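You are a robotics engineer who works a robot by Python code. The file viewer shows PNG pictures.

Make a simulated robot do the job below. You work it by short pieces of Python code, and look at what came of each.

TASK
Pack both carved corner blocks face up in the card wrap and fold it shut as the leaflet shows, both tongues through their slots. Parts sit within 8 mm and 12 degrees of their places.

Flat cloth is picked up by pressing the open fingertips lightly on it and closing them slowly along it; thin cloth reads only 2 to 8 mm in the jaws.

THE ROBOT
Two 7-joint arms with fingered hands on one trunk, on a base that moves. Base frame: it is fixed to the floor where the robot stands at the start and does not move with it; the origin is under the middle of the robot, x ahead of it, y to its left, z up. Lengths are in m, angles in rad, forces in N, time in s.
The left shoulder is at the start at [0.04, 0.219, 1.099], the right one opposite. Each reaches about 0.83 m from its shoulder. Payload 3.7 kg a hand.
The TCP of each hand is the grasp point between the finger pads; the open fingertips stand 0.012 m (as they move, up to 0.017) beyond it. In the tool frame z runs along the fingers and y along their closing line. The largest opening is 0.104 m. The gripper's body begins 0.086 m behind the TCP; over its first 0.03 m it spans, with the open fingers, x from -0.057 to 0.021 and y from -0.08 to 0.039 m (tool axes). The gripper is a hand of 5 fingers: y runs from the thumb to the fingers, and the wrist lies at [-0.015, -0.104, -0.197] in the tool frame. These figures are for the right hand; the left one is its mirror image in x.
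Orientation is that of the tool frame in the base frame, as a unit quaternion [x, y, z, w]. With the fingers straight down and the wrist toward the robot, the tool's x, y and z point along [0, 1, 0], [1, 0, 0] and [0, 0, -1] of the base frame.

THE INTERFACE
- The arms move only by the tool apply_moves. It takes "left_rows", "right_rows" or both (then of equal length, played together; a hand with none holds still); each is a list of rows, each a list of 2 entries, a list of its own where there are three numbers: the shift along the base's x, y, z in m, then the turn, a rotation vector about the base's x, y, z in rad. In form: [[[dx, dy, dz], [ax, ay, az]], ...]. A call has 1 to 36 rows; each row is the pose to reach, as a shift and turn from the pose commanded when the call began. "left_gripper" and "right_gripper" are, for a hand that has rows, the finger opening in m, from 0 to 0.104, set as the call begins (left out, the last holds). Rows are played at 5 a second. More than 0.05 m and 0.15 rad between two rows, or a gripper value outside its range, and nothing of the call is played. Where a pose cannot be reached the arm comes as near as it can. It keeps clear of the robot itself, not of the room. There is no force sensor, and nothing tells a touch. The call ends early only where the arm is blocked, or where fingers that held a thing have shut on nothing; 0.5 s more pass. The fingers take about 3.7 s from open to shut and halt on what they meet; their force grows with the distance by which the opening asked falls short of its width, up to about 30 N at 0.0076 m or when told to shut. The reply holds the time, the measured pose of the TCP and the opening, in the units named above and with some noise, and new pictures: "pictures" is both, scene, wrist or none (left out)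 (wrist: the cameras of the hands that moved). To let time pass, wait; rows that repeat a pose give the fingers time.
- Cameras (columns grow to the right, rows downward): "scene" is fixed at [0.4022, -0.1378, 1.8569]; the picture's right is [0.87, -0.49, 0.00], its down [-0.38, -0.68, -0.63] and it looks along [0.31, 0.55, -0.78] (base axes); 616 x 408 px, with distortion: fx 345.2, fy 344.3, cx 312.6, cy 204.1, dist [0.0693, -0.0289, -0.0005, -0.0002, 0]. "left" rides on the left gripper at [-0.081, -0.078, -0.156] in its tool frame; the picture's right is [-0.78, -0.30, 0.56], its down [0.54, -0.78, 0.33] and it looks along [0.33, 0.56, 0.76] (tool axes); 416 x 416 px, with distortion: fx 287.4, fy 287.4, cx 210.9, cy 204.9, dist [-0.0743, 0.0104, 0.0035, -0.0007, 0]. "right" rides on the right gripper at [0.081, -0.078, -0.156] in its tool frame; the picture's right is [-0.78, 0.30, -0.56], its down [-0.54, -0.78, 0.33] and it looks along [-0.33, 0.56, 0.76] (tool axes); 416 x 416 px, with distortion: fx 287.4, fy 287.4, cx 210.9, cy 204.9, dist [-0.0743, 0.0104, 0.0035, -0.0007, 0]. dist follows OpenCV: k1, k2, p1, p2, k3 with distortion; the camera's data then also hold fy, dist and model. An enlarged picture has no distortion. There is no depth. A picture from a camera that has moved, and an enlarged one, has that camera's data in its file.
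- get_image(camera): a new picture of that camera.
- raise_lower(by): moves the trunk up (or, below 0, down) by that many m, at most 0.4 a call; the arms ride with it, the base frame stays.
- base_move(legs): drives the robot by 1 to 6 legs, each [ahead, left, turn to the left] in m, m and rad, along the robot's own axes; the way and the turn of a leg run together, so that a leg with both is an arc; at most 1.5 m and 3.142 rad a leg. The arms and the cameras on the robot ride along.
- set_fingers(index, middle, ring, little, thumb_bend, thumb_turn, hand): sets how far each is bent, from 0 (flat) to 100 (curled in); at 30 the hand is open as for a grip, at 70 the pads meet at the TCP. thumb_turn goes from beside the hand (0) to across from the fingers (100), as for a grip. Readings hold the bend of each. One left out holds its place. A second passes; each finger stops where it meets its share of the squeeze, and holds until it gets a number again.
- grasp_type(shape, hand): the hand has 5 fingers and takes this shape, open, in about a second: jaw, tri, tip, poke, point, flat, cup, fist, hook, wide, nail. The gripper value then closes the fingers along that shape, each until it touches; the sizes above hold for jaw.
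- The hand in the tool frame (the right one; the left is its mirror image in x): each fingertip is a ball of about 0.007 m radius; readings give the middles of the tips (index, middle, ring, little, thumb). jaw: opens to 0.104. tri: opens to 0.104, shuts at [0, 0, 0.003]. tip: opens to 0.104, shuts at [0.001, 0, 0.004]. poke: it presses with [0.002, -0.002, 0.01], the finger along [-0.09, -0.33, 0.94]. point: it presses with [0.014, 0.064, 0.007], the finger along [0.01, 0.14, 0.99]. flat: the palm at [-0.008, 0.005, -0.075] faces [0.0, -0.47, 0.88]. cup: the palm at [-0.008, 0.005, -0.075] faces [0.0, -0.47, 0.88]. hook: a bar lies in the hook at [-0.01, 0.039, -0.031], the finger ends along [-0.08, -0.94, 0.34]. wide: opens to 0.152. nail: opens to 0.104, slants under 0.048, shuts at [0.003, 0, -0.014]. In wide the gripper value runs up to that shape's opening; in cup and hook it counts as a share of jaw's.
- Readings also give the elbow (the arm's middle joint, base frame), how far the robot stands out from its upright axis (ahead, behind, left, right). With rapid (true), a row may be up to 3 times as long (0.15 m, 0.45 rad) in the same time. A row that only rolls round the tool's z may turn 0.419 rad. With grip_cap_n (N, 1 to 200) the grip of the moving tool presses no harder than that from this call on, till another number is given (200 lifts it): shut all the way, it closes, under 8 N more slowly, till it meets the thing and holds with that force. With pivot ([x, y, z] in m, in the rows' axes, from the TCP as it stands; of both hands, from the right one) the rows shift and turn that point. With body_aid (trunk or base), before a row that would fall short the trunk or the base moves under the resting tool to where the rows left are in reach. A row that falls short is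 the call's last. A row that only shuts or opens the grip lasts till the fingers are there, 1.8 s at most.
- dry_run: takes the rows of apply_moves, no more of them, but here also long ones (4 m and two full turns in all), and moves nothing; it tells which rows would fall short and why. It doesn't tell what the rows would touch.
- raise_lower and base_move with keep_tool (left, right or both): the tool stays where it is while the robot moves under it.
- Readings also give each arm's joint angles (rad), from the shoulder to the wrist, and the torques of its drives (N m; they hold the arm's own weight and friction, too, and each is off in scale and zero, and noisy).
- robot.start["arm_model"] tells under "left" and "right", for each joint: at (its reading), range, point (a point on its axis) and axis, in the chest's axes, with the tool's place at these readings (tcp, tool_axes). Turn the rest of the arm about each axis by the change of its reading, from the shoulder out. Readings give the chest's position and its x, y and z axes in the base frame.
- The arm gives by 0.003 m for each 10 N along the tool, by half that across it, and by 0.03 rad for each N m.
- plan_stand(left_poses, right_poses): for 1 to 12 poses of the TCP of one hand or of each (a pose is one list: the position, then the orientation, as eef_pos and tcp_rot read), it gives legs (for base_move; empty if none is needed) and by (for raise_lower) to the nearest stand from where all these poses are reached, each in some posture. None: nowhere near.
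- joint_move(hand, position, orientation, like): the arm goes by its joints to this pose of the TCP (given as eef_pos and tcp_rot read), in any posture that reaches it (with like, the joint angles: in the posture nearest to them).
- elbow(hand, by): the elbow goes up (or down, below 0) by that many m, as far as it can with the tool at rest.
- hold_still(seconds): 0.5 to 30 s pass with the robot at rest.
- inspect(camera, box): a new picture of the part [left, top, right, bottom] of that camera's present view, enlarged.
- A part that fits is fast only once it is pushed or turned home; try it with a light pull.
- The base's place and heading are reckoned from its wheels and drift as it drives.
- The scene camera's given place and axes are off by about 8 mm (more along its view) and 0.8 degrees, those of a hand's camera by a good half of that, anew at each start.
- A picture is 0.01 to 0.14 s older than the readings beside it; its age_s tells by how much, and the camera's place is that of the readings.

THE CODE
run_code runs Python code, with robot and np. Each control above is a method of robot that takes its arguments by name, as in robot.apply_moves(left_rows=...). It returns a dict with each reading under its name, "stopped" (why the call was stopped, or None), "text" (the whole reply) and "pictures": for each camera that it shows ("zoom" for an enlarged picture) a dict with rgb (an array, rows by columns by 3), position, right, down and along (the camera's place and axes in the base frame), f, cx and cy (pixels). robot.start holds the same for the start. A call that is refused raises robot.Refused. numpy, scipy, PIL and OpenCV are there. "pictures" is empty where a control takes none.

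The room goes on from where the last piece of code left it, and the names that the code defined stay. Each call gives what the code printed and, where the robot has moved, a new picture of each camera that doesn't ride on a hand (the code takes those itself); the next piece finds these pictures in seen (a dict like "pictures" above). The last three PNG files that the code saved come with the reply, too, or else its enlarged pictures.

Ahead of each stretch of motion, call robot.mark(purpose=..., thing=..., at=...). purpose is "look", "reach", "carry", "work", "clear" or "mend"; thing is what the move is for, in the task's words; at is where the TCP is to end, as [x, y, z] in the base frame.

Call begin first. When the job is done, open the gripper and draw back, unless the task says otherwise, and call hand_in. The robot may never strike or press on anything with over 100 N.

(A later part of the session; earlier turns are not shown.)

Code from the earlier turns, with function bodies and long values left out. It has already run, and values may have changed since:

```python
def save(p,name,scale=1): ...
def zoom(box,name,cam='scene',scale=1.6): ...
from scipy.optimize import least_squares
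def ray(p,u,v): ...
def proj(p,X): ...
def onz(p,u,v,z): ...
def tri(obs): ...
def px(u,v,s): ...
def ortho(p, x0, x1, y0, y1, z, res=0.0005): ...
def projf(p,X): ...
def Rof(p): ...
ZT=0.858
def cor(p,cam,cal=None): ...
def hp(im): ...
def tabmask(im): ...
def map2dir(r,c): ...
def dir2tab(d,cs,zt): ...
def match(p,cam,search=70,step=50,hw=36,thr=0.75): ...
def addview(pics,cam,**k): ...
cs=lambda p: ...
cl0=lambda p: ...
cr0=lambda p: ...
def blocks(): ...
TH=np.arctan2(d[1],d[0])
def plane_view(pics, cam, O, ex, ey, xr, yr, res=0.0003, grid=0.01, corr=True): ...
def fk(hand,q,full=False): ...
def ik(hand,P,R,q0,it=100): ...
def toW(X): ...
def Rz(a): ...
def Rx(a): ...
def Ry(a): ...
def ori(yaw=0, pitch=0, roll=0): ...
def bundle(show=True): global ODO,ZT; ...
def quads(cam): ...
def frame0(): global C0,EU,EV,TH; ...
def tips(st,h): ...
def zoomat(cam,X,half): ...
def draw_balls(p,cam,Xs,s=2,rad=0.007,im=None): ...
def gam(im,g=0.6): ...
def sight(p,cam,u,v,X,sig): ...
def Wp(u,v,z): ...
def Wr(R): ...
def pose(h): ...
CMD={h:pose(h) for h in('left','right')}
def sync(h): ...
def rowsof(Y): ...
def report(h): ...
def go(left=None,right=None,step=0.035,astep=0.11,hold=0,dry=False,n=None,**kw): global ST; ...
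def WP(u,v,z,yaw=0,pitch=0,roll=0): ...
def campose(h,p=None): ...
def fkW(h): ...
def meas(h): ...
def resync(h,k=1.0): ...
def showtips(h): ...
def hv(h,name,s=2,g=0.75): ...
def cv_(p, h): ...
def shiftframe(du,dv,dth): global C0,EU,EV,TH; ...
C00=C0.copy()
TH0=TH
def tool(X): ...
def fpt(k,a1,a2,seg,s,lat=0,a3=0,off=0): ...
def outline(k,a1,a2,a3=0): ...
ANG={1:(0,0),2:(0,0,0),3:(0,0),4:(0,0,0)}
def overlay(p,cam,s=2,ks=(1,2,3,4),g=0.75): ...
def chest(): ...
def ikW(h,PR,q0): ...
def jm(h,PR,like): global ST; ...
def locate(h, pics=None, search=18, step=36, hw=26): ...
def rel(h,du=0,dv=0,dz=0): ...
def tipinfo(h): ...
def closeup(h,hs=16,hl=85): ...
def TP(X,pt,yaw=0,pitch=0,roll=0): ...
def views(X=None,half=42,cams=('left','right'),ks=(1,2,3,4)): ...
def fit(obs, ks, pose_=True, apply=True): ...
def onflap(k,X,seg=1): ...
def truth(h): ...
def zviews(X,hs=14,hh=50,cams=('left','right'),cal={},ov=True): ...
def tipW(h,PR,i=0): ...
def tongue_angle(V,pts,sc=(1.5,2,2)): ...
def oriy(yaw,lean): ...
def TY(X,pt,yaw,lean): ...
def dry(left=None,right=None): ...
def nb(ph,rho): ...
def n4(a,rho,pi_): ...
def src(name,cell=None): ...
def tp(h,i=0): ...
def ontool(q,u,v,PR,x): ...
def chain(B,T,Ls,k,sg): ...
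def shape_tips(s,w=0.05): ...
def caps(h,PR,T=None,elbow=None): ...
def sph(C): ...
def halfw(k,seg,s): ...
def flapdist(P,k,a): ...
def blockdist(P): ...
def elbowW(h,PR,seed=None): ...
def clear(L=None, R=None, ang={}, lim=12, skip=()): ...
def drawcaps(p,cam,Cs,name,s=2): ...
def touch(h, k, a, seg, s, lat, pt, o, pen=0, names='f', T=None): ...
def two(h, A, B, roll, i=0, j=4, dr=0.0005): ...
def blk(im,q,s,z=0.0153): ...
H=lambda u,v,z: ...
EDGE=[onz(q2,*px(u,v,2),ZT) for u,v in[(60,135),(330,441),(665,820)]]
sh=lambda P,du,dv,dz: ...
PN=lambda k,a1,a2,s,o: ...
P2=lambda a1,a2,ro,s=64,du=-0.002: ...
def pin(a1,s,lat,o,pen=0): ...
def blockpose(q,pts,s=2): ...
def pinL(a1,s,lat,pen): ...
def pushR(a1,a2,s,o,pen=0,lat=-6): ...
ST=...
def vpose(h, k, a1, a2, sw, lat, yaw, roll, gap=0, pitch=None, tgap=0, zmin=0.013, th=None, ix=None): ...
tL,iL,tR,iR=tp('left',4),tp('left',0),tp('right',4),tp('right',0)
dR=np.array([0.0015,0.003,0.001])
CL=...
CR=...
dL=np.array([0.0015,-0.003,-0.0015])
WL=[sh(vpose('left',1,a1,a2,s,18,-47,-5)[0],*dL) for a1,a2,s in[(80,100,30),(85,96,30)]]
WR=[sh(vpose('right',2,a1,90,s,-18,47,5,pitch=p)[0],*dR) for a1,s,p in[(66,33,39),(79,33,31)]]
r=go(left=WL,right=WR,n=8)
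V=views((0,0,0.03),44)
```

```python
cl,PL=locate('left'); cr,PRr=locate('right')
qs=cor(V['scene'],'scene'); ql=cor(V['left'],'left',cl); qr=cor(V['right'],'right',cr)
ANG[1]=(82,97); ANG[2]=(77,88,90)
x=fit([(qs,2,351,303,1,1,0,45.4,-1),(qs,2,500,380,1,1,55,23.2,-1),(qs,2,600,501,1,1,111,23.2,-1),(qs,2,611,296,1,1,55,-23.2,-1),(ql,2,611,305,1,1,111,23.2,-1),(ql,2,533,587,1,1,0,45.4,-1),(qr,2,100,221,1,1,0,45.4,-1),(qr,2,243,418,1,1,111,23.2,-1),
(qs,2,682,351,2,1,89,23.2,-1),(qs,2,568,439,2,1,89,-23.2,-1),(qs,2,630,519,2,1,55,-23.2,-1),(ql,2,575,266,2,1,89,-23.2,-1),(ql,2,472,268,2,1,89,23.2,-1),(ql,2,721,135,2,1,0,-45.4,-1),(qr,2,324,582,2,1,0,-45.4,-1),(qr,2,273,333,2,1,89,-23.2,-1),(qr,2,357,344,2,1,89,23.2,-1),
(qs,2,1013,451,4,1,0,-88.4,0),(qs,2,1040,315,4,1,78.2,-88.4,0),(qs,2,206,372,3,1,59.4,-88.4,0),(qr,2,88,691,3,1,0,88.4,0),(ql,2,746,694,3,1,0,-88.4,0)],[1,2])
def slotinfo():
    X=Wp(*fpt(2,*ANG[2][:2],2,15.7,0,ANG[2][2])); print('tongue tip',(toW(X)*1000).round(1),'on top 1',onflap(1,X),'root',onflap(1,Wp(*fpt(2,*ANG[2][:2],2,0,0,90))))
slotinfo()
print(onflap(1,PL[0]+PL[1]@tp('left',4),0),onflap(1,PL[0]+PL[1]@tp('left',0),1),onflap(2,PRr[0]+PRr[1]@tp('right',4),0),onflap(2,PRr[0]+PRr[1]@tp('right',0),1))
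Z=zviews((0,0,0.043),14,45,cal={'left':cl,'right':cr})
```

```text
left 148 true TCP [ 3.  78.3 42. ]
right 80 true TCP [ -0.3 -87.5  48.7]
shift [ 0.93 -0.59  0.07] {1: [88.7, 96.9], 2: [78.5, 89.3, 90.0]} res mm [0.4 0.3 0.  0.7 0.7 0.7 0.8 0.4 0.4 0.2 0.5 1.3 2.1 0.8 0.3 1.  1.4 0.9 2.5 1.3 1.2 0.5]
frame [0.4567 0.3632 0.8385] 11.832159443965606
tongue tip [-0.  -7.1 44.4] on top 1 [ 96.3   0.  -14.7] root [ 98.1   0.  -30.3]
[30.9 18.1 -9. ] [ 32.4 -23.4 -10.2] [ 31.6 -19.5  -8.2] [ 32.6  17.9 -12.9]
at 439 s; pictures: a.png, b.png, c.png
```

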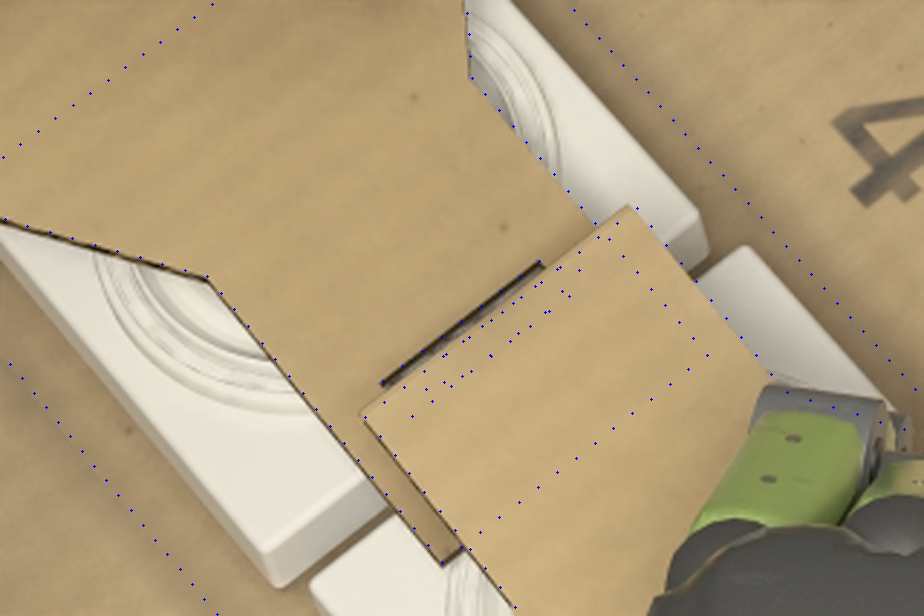

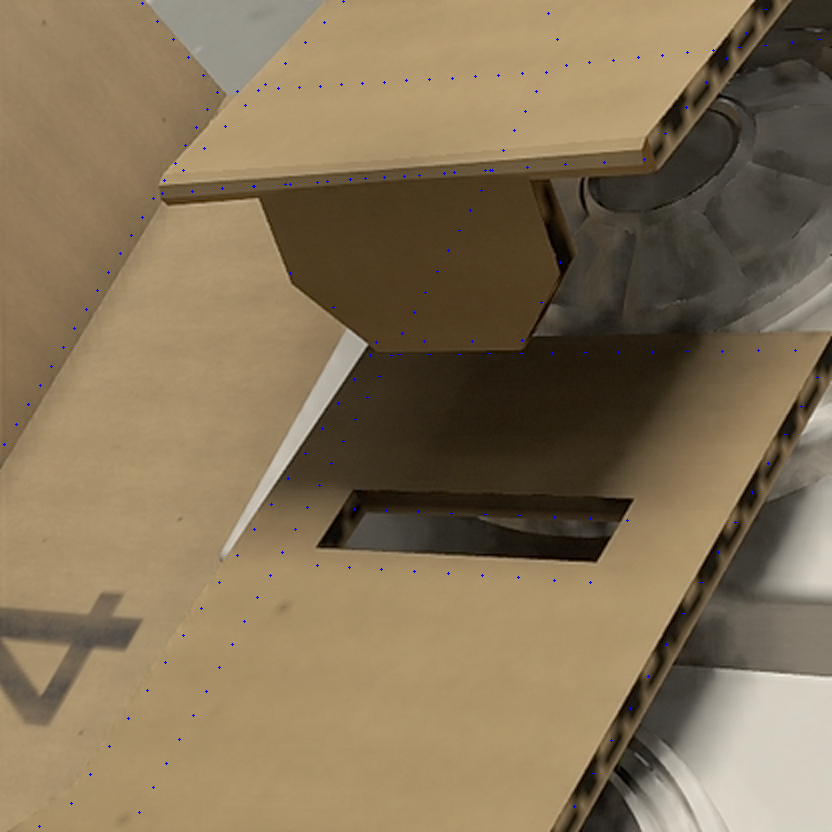

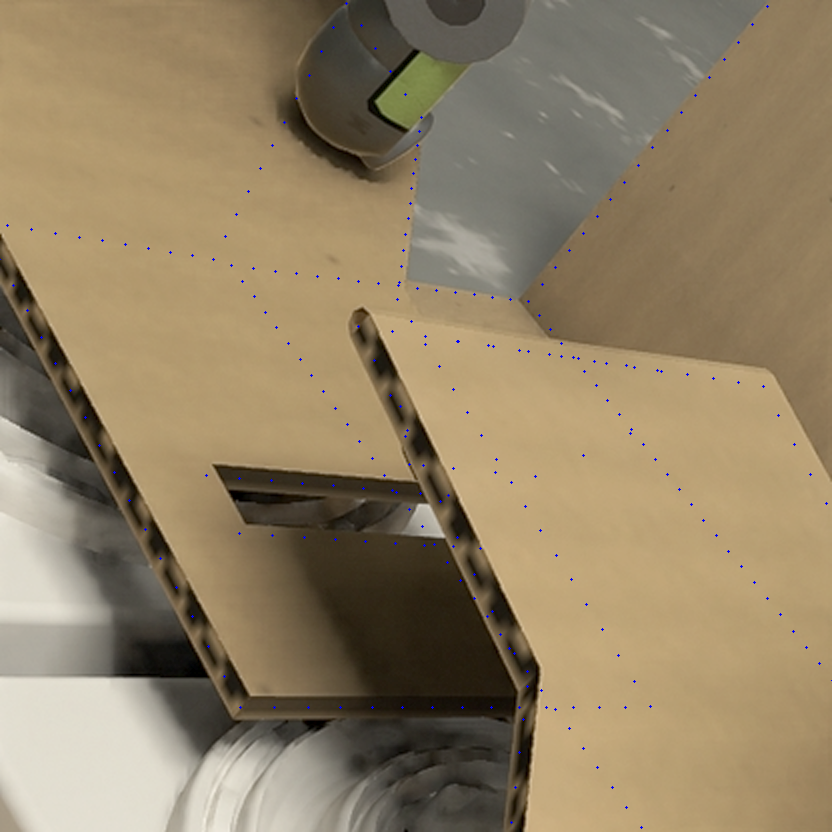

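```python
r=go(left=[rel('left',0,-0.002,0.0)],right=[rel('right',0,0.0072,0.0015)],n=6)
Z=zviews((0,0,0.036),14,45,cal={'left':cl,'right':cr},ov=False)
```

```text
left W [ 3.9 78.2 43.8] err [0.1 3.4 3.3] aerr 0.6 w 0.0461 q [ 1.94  0.64 -2.55  1.63  0.53  0.27  1.28] elbow [-0.28  0.31  0.4 ]
right W [  0.8 -78.7  52.6] err [ 0.5 -2.  -0. ] aerr 0.3 w 0.0466 q [ 1.41  0.76 -1.92  1.99 -0.17 -0.57  1.74] elbow [-0.16 -0.51  0.27]
at 440 s; pictures: scene, a.png, b.png, c.png
```

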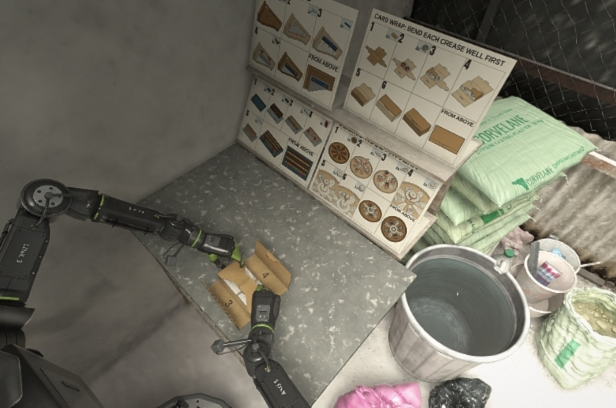

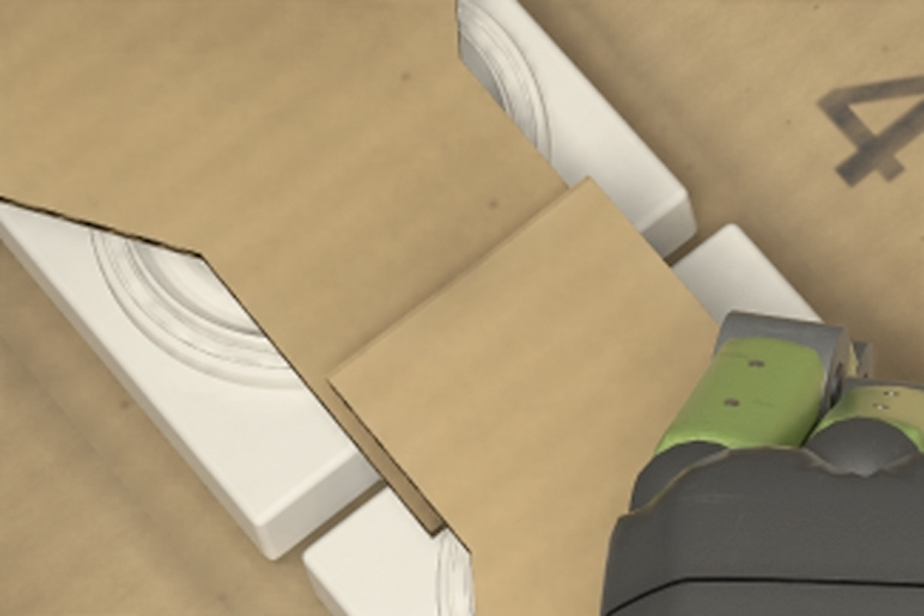

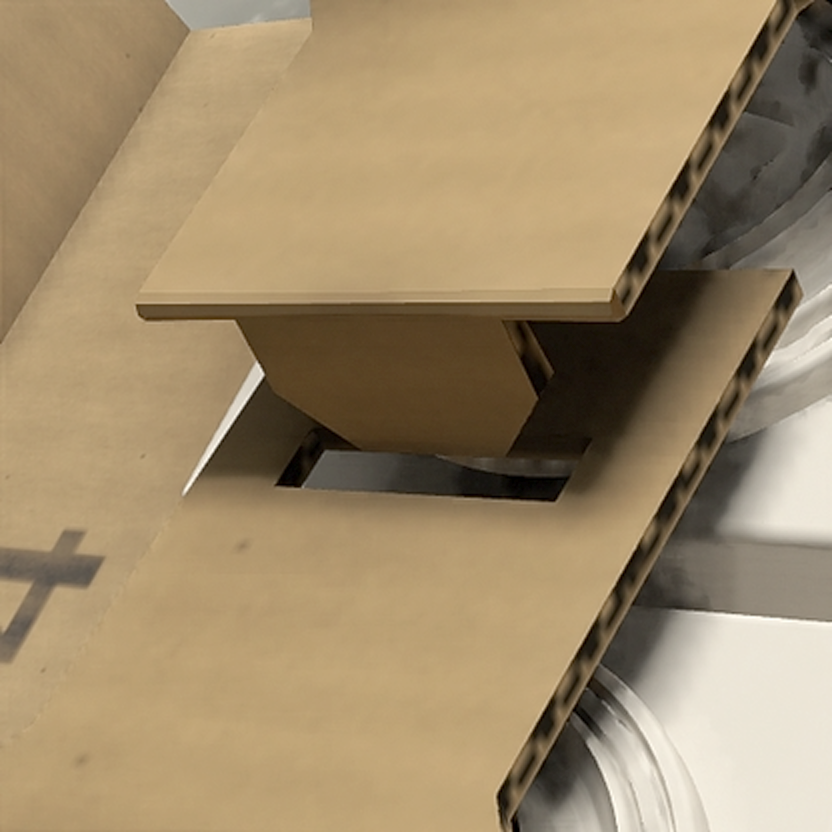

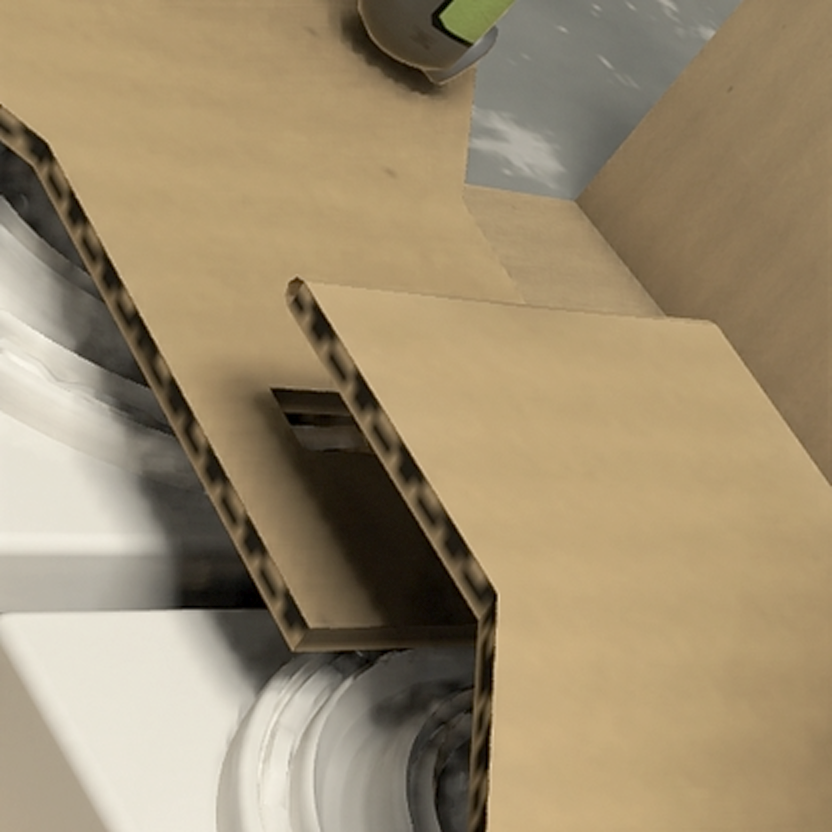

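```python
qs=cor(Z['scene'],'scene'); ql=cor(Z['left'],'left',cl); qr=cor(Z['right'],'right',cr)
V=views((0,0,0.03),44)
ANG[1]=(89,97); ANG[2]=(88,89,90)
x=fit([(qs,1.5,202,254,1,1,55,23.2,-1),(qs,1.5,433,533,1,1,111,23.2,-1),(qs,1.5,459,57,1,1,55,-23.2,-1),(ql,2,795,270,1,1,111,23.2,-1),(qr,2,303,628,1,1,111,23.2,-1),(qr,2,50,147,1,1,55,23.2,-1),
(qs,1.5,588,179,2,1,89,23.2,-1),(qs,1.5,328,381,2,1,89,-23.2,-1),(qs,1.5,471,552,2,1,55,-23.2,-1),(ql,2,616,290,2,1,89,-23.2,-1),(ql,2,139,291,2,1,89,23.2,-1),(qr,2,298,280,2,1,89,-23.2,-1),(qr,2,714,322,2,1,89,23.2,-1),(qr,2,496,593,2,1,55,-23.2,-1)],[1,2],pose_=False)
slotinfo()
def onpanel(q,u,v,k,seg,off,s=2):
    a=list(ANG[k])+[0]; o=Wp(*fpt(k,a[0],a[1],seg,0,0,a[2],off)); n=Wp(*fpt(k,a[0],a[1],seg,0,0,a[2],off+1))-o
    c,d=ray(q,*px(u,v,s)); return onflap(k,c+d*((o-c)@n)/(d@n),seg)
for u,v in [(274,487),(556,501),(590,438),(316,428)]: print(onpanel(ql,u,v,1,1,-1.15))
for u,v in [(360,450),(510,458),(272,393),(540,400)]: print(onpanel(ql,u,v,2,2,-1.15))
```

```text
shift [-0. -0. -0.] {1: [89.6, 94.9], 2: [89.1, 85.7, 90.0]} res mm [0.3 0.3 0.6 0.9 0.4 1.5 1.2 0.7 0.4 1.  0.7 0.4 0.6 1.4]
tongue tip [-0.   0.1 34.1] on top 1 [89.5  0.  -2.2] root [ 89.7   0.  -17.9]
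[ 83.5 -13.2  -1.2]
[83.7 14.9 -1.2]
[90.7 14.7 -1.2]
[ 90.7 -12.7  -1.2]
[16.8  6.7 -1.2]
[17.  -8.2 -1.2]
[10.1 12.8 -1.2]
[ 10.2 -13.8  -1.2]
at 440 s; pictures: a.png, b.png, c.png
```

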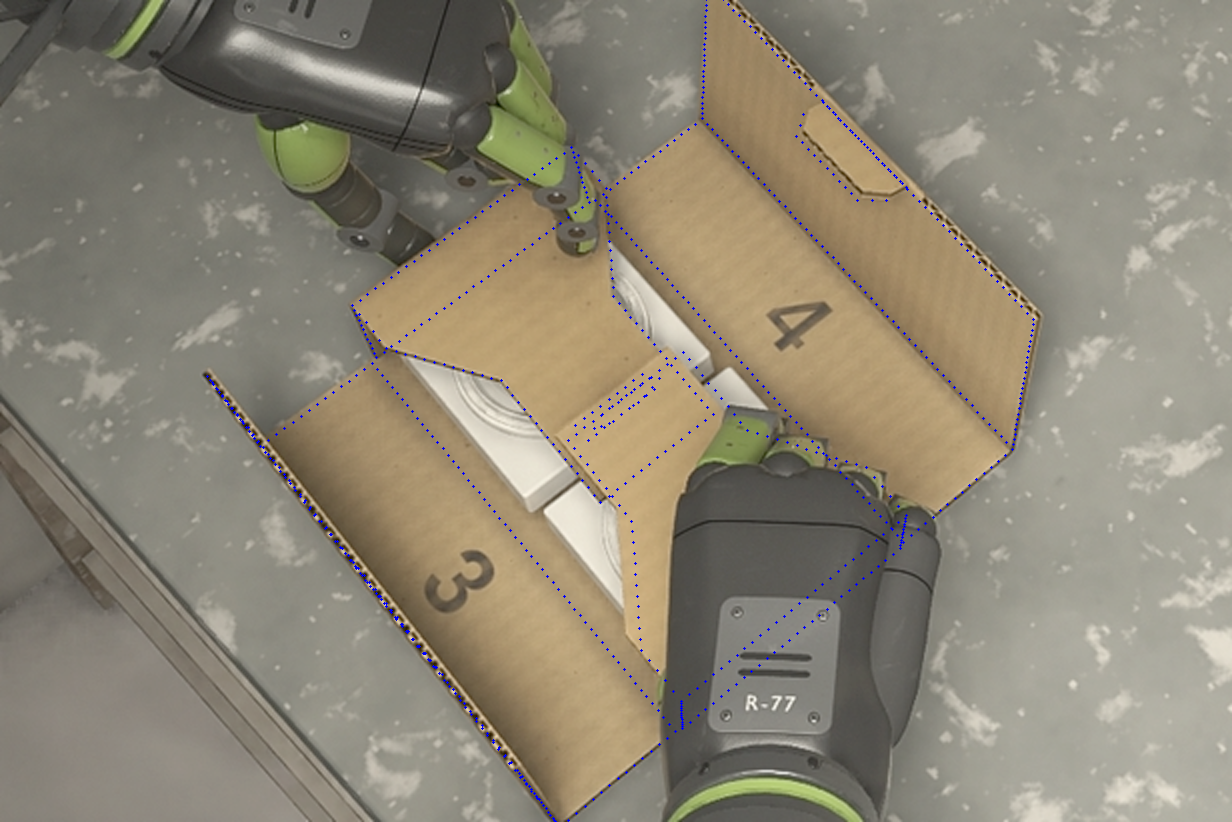

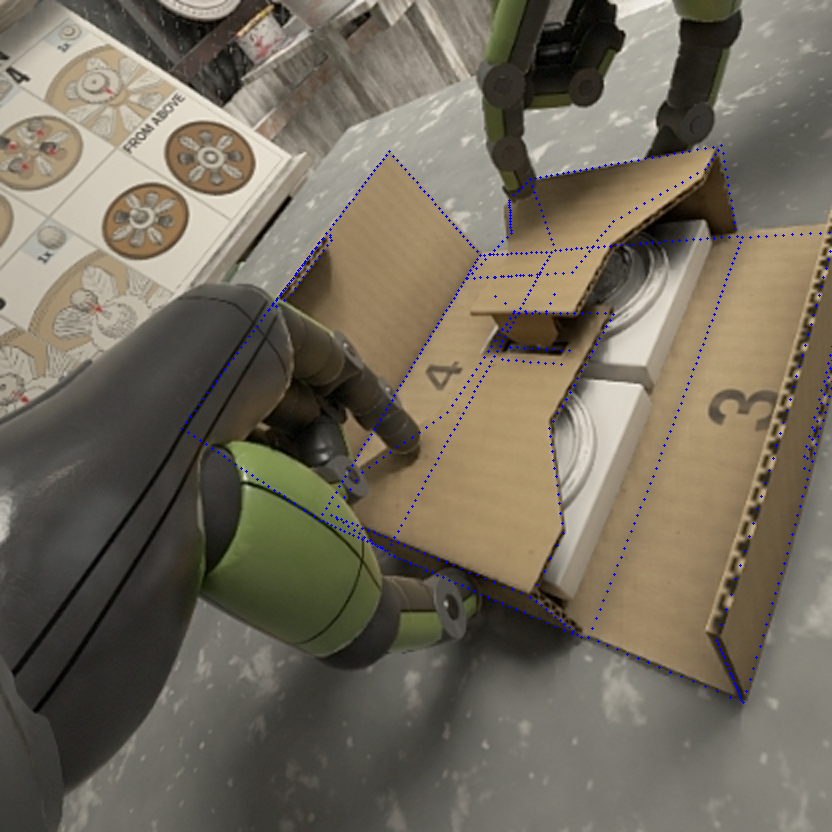

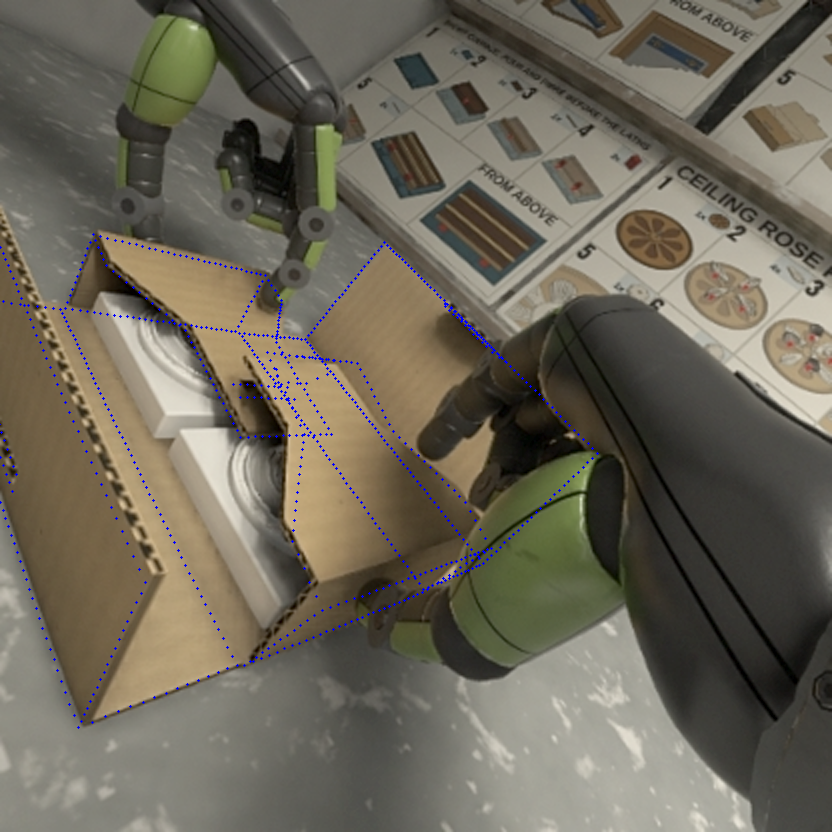

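```python
XR=toW(CMD['right'][0]+CMD['right'][1]@tR); XL=toW(CMD['left'][0]+CMD['left'][1]@tL); print(XR*1000,XL*1000)
WR=[TP(XR+[0,0.0025,0],tR,47,30,5),TP(XR+[0,0.0028,0],tR,47,24,5),TP(XR+[0,0.0028,-0.0005],tR,47,18,5)]
print((toW(WR[-1][0]+WR[-1][1]@iR)*1000).round(1))
robot.mark(purpose='work',thing='tongue of flap 2 through the slot of flap 1',at=WR[-1][0].tolist())
r=go(right=WR,n=9)
Z=zviews((0,0,0.036),14,45,cal={'left':cl,'right':cr},ov=False)
```

```text
[-17.5536 -93.2303  34.4557] [-17.3023  96.0902  28.8393]
[ 22.8 -50.4  51.6]
right W [  3.8 -71.9  44.9] err [ 1.3 -0.7 -1.2] aerr 0.5 w 0.0453 q [ 1.68  0.61 -2.13  1.92  0.28 -0.5   1.61] elbow [-0.13 -0.46  0.34]
at 442 s; pictures: scene, a.png, b.png, c.png
```

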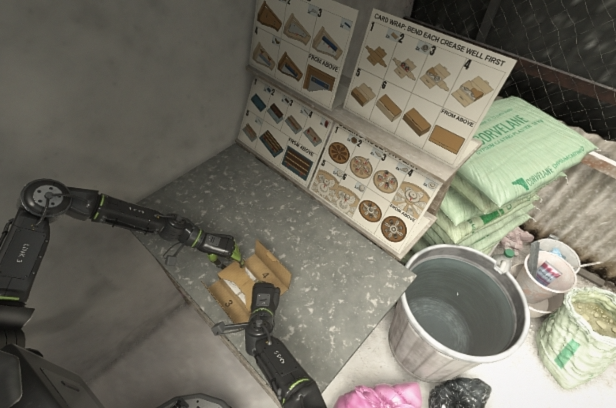

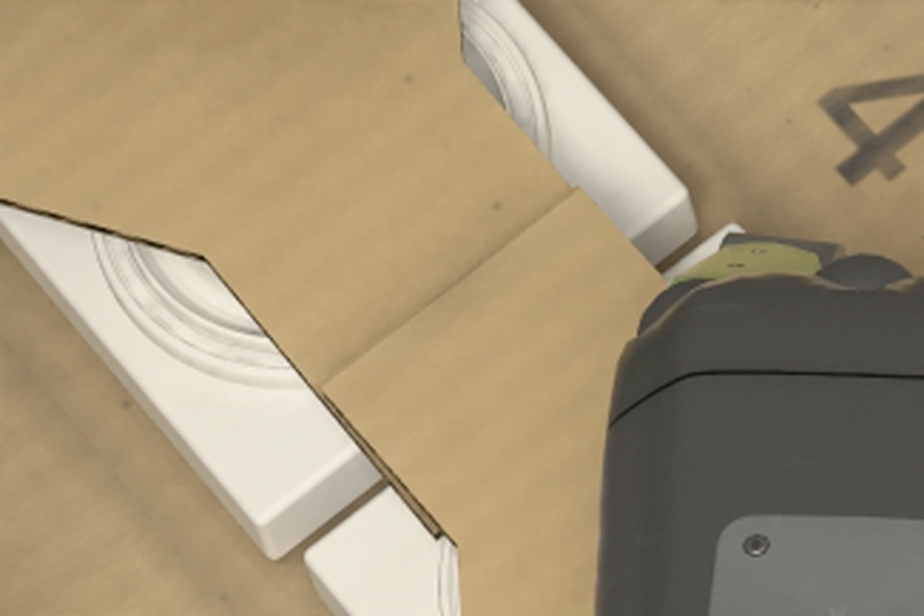

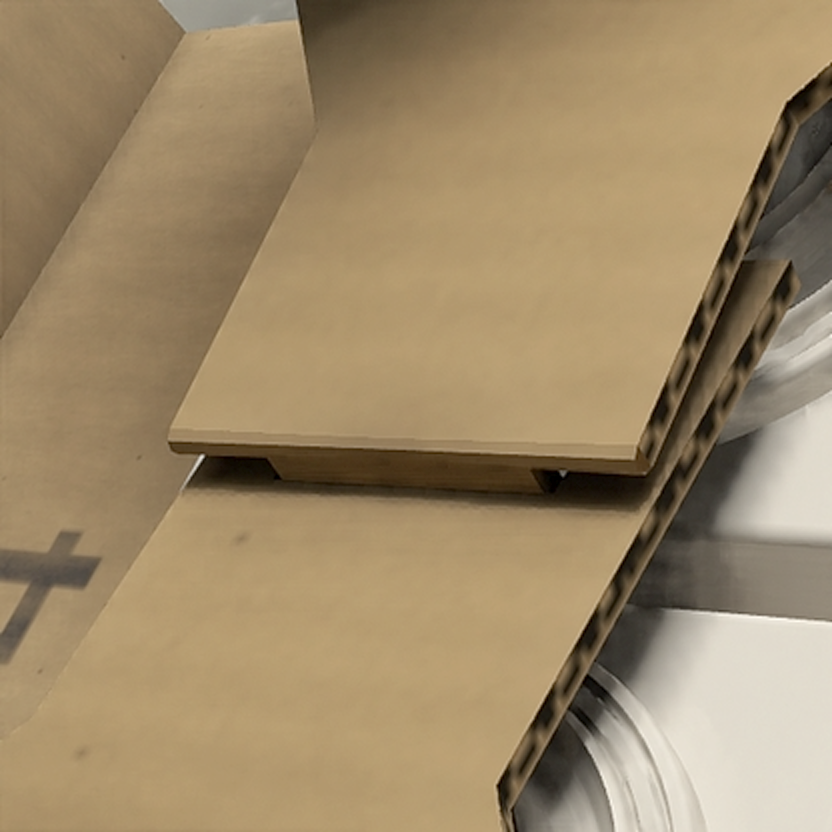

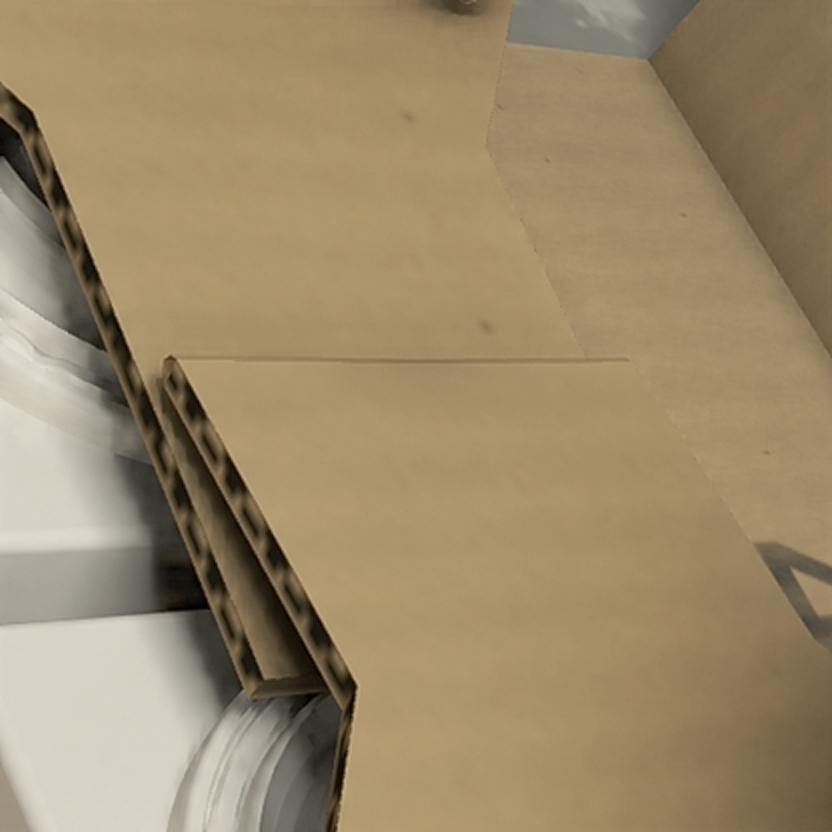

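```python
print(src('elbowW')); print(src('ikW'))
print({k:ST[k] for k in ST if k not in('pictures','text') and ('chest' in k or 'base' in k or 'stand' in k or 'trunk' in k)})
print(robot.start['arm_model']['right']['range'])
for o in [(133,44,5),(125,44,0),(120,30,0),(133,20,5),(110,40,-10),(90,20,10),(90,0,10),(70,0,15)]:
    for X in [(0.125,-0.018,0.016),(0.057,-0.018,0.04)]:
        P=TP(X,tR,*o); el,q,e=elbowW('right',P,None); print(o,X,el.round(2),q.round(2),round(e,4))
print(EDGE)
```

```text
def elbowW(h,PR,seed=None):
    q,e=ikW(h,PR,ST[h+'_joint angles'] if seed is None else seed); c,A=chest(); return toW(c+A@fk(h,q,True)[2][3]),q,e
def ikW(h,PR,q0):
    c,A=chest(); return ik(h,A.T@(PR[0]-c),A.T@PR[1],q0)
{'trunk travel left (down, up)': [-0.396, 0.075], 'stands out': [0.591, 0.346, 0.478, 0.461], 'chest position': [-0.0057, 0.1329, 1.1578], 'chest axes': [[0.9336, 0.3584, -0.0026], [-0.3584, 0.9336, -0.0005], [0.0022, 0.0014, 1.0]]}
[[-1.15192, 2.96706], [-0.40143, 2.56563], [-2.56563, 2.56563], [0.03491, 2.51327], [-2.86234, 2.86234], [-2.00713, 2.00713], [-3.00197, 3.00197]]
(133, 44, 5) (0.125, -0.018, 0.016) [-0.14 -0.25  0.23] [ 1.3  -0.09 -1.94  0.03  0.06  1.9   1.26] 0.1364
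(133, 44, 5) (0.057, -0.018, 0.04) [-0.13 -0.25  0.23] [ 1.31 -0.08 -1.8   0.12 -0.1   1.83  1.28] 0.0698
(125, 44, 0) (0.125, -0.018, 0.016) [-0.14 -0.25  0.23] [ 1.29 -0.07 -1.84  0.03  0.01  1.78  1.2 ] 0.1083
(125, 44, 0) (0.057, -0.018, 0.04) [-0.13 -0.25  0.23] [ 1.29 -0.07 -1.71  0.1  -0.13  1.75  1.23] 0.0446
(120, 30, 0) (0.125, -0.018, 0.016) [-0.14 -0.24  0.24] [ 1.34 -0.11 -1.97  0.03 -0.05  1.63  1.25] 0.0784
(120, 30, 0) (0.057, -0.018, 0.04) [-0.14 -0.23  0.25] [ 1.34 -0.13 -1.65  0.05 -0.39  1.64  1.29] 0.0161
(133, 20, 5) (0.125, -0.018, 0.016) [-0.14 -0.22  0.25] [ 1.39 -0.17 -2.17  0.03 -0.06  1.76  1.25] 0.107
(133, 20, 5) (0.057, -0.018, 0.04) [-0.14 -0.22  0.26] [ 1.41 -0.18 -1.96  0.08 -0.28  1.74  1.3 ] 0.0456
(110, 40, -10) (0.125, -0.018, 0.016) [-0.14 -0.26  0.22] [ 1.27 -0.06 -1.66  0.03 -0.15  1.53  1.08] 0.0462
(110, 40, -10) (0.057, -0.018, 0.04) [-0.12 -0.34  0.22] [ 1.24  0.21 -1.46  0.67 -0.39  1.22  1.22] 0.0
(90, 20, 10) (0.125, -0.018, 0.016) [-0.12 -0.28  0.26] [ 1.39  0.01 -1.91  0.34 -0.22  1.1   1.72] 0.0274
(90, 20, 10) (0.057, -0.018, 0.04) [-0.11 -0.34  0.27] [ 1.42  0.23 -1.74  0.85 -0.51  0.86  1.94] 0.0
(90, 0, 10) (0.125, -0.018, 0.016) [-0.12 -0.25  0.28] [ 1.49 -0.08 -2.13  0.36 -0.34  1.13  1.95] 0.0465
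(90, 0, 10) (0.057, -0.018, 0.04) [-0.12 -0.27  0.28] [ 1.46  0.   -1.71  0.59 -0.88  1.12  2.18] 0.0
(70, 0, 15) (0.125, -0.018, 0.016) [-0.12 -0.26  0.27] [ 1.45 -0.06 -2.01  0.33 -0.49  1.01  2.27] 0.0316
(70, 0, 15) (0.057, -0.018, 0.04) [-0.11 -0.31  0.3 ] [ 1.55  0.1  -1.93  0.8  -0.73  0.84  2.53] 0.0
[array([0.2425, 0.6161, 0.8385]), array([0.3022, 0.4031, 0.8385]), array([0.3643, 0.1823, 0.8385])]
at 442 s; pictures: none, as the robot has not moved
```

```python
D=toW(np.array([C00[0],C00[1],ZT])); dth=np.degrees(TH0-TH) if abs(TH0)<1 else TH0-np.degrees(TH); print(D*1000,dth)
XR=toW(CMD['right'][0]+CMD['right'][1]@tR); XL=toW(CMD['left'][0]+CMD['left'][1]@tL)
pL=vpose('left',1,85,96,30,18,-47,-5)[1][0]; print(pL)
def mv(X,f): return Rz(dth*f)@X+D*f
WL=[TP(mv(XL+[0,0.003*g,0],f),tL,-47+dth*f,pL+3*g,-5) for f,g in((0.1,1),(0.5,1),(1,1))]
WR=[TP(mv(XR+[0,0,0.0005],f),tR,47+dth*f,18.5,5) for f in(0.1,0.5,1)]
r=go(left=WL,right=WR,n=15,dry=True)
if 'every row' in r['text']:
    robot.mark(purpose='mend',thing='card wrap (slid out of its place)',at=WR[-1][0].tolist())
    r=go(left=WL,right=WR,n=15)
    shiftframe(D[0],D[1],dth)
    ANG[1]=(88,95); ANG[2]=(92,90,90)
    V=views((0,0,0.03),44)
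```

```text
[64.287  36.0225  0.    ] 4.0092076189514945
15.5
15 rows every row is in reach
left fingertips at the last pose, as now bent (base frame): [[0.519, 0.476, 0.889], [0.484, 0.511, 0.926], [0.488, 0.528, 0.931], [0.491, 0.539, 0.936], [0.469, 0.504, 0.871]]
right fingertips at the last pose, as now bent (base frame): [[0.547, 0.368, 0.89], [0.537, 0.32, 0.927], [0.549, 0.307, 0.932], [0.559, 0.299, 0.936], [0.52, 0.318, 0.872]]
left W [ 60.5 116.6  45.5] err [-1.5  1.8  3.5] aerr 0.5 w 0.0462 q [ 1.79  0.66 -2.4   1.37  0.26  0.36  1.52] elbow [-0.27  0.31  0.36]
right W [ 70.5 -36.7  46.4] err [-0.9 -2.3 -0.5] aerr 0.4 w 0.0445 q [ 1.71  0.43 -2.19  1.56  0.42 -0.22  1.55] elbow [-0.12 -0.41  0.35]
frame [0.5122 0.4116 0.8385] 15.841367062917103
at 446 s; pictures: scene, a.png, b.png, c.png
```

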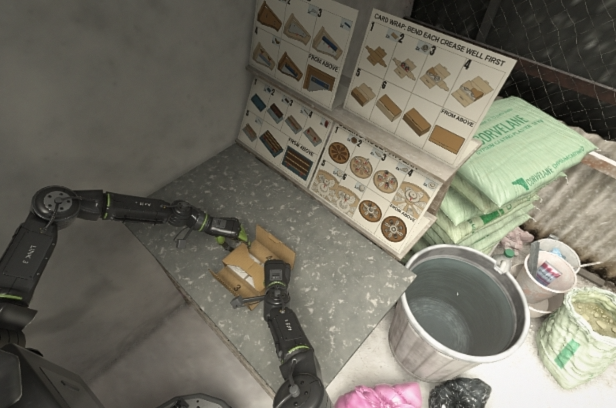

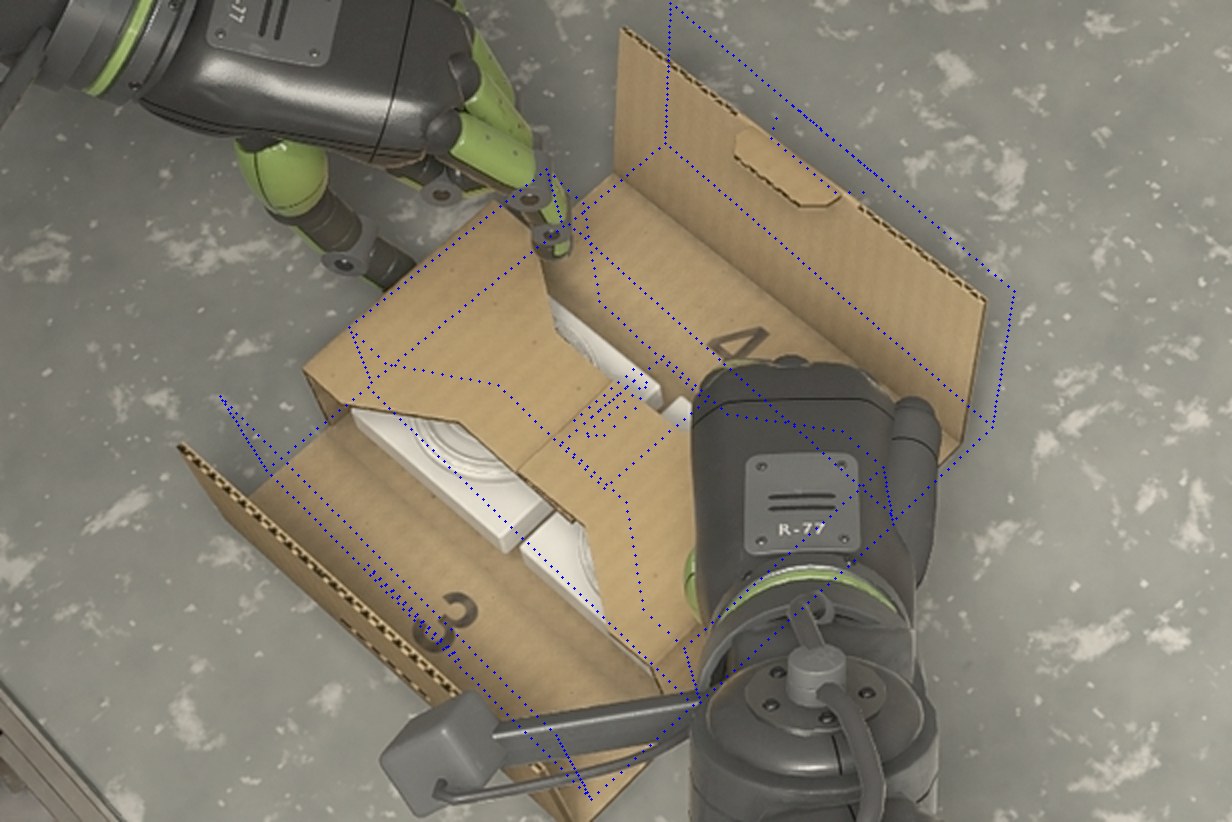

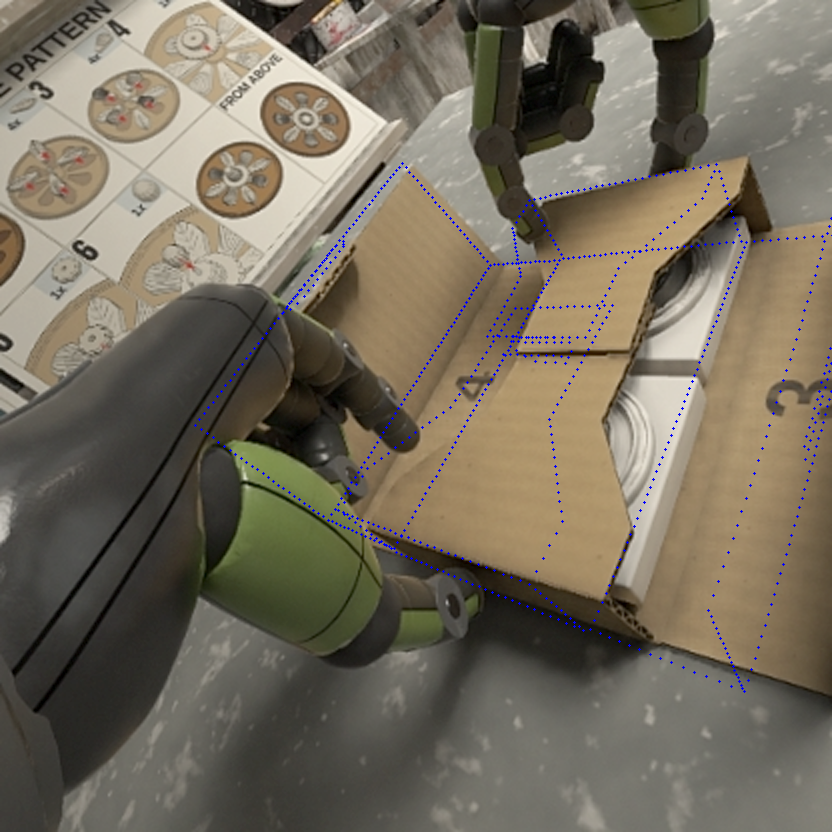

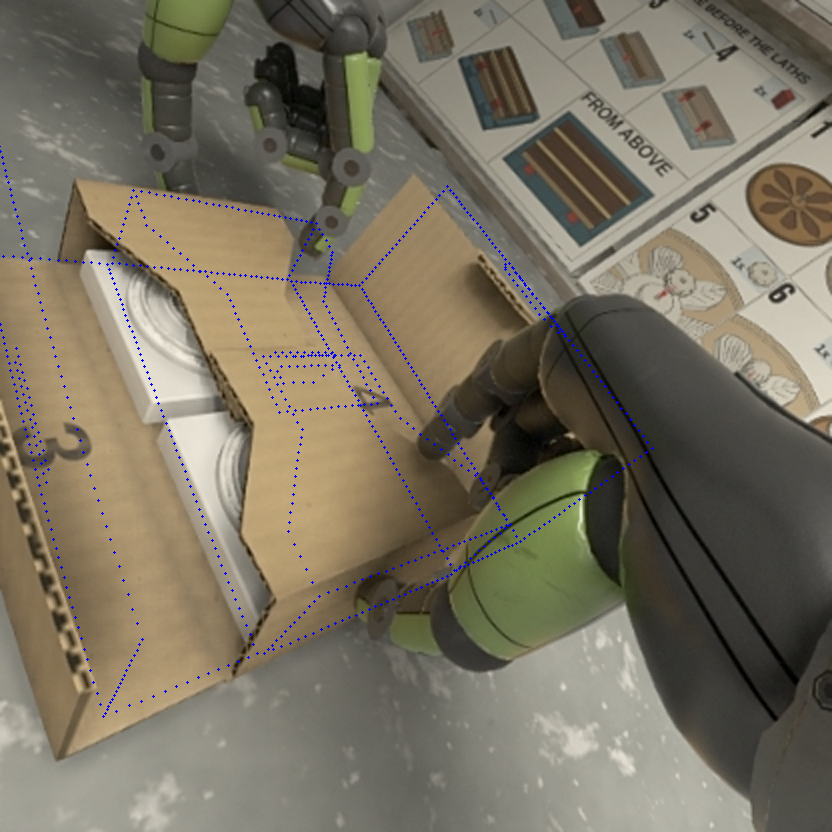

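```python
cl,PL=locate('left'); cr,PRr=locate('right')
qs=cor(V['scene'],'scene'); ql=cor(V['left'],'left',cl); qr=cor(V['right'],'right',cr)
def fit6(obs,ks):
    idx={};x0=[0]*6
    for k in ks: idx[k]=len(x0); x0+=list(ANG[k])
    x0=np.array(x0,float)
    def res(x):
        r=[]
        for o in obs:
            q,sc,u,v,k,seg,s,lat,off=o
            a=list(x[idx[k]:idx[k]+len(ANG[k])]) if k in idx else list(ANG[k])
            X=Rz(x[5])@Ry(x[4])@Rx(x[3])@fpt(k,a[0],a[1],seg,s,lat,a[2] if len(a)>2 else 0,off)+x[:3]/1000
            X=Wp(*X); dist=(X-q['position'])@q['along']
            r+=list((projf(q,X)[0]-px(u,v,sc))*dist/q['f']*1000)
        return np.concatenate([r,(x-x0)*0.01])
    s=least_squares(res,x0); x=s.x
    print('shift',x[:3].round(1),'rx,ry,rz',x[3:6].round(1),{k:x[idx[k]:idx[k]+len(ANG[k])].round(1).tolist() for k in ks},'res',np.linalg.norm(s.fun[:2*len(obs)].reshape(-1,2),axis=1).round(1)); return x
OB=[(qs,2,303,369,1,1,0,45.4,-1),(qs,2,461,421,1,1,55,23.2,-1),(qs,2,495,201,1,1,0,-45.4,-1),(qs,2,555,330,1,1,55,-23.2,-1),(qs,2,327,424,1,0,0,45.4,0),(qs,2,517,472,2,1,89,-23.2,-1),(qs,2,584,522,2,1,55,-23.2,-1),
(qs,2,624,28,4,1,78.2,88.4,0),(qs,2,986,299,4,1,78.2,-88.4,0),(qs,2,962,442,4,1,0,-88.4,0),(qs,2,613,174,4,1,0,88.4,0),(qs,2,180,445,3,1,59.4,-88.4,0),
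(ql,2,747,157,2,1,0,-45.4,-1),(ql,2,770,231,2,0,0,-45.4,0),(ql,2,606,598,1,1,0,45.4,-1),(ql,2,655,641,1,0,0,45.4,0),(ql,2,629,350,2,1,89,-23.2,-1),(ql,2,406,165,4,1,78.2,-88.4,0),
(qr,2,76,180,1,1,0,45.4,-1),(qr,2,59,259,1,0,0,45.4,0),(qr,2,273,601,2,1,0,-45.4,-1),(qr,2,233,678,2,0,0,-45.4,0),(qr,2,60,758,3,1,0,88.4,0),(qr,2,86,689,3,1,59.4,88.4,0),(qr,2,415,175,4,1,78.2,88.4,0),(qr,2,216,352,2,1,89,-23.2,-1)]
x=fit6(OB,[1,2,3,4])
print(tipW('left',PL,4),tipW('left',PL,0),tipW('right',PRr,4),tipW('right',PRr,0))
```

```text
left 92 true TCP [ 0.9 81.2 43.9]
right 95 true TCP [  0.  -74.   44.7]
shift [-16.5  -0.8   0.8] rx,ry,rz [-0.2 -0.1  3.3] {1: [86.9, 96.9], 2: [100.5, 83.6, 90.0], 3: [0.8, 85.7], 4: [0.1, 76.6, 90.3]} res [0.2 0.8 0.4 0.6 0.9 0.6 1.1 0.6 0.5 0.9 0.9 0.3 0.2 1.  0.7 0.7 0.7 1.7 0.3 1.4 1.2 0.5 0.1 0.3 0.7 1.6]
[-19.5 101.2  31.7] [22.1 59.6 49.5] [-20.7 -93.7  32.4] [ 20.  -53.5  50.4]
at 446 s; pictures: 1802_zoom.png, 1803_zoom.png, 1804_zoom.png
```

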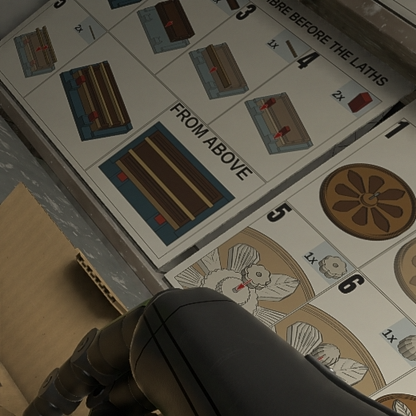

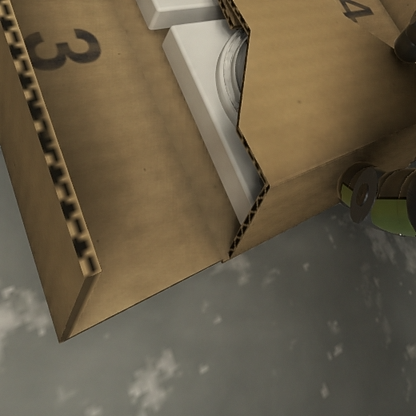

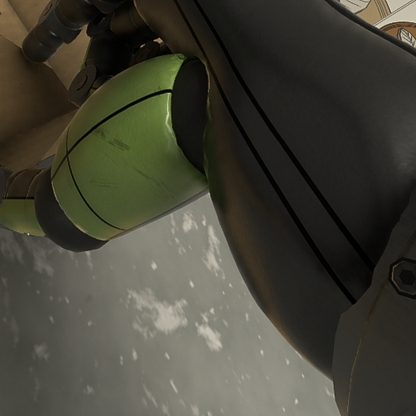

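```python
shiftframe(x[0]/1000,x[1]/1000,x[5]); ANG[1]=(87,96); ANG[2]=(93,86,90); ANG[3]=(0.8,85.7); ANG[4]=(0.3,76.6,90)
XR=toW(CMD['right'][0]+CMD['right'][1]@tR); XL=toW(CMD['left'][0]+CMD['left'][1]@tL)
WL=[rel('left',0,0.003,0),rel('left',0,0.010,0.003),TP(XL+[-0.012,0.026,0.022],tL,-45,22,-6),TP(XL+[-0.05,0.036,0.055],tL,-36,28,-8)]
WR=[rel('right',0,-0.005,0),rel('right',0,-0.014,0.003),TP(XR+[0.002,-0.032,0.020],tR,41,16,9),TP(XR+[0.03,-0.065,0.055],tR,34,10,20)]
robot.mark(purpose='clear',thing='flaps 1 and 2 of the card wrap',at=WR[-1][0].tolist())
r=go(left=WL,right=WR,n=12)
V=views((0,0,0.03),44)
```

```text
frame [0.4966 0.4063 0.8385] 19.095361904271268
left W [-22.2 123.5 102.5] err [0.1 1.6 1. ] aerr 0.5 w 0.0462 q [ 1.84  1.06 -2.24  1.8   0.23  0.04  1.52] elbow [-0.38  0.4   0.35]
right W [  51.1 -141.6   96.3] err [ 1.3 -0.6 -0.8] aerr 0.4 w 0.0446 q [ 1.97  0.36 -2.56  1.35  0.4   0.25  2.13] elbow [-0.23 -0.4   0.42]
at 449 s; pictures: scene, a.png, b.png, c.png
```

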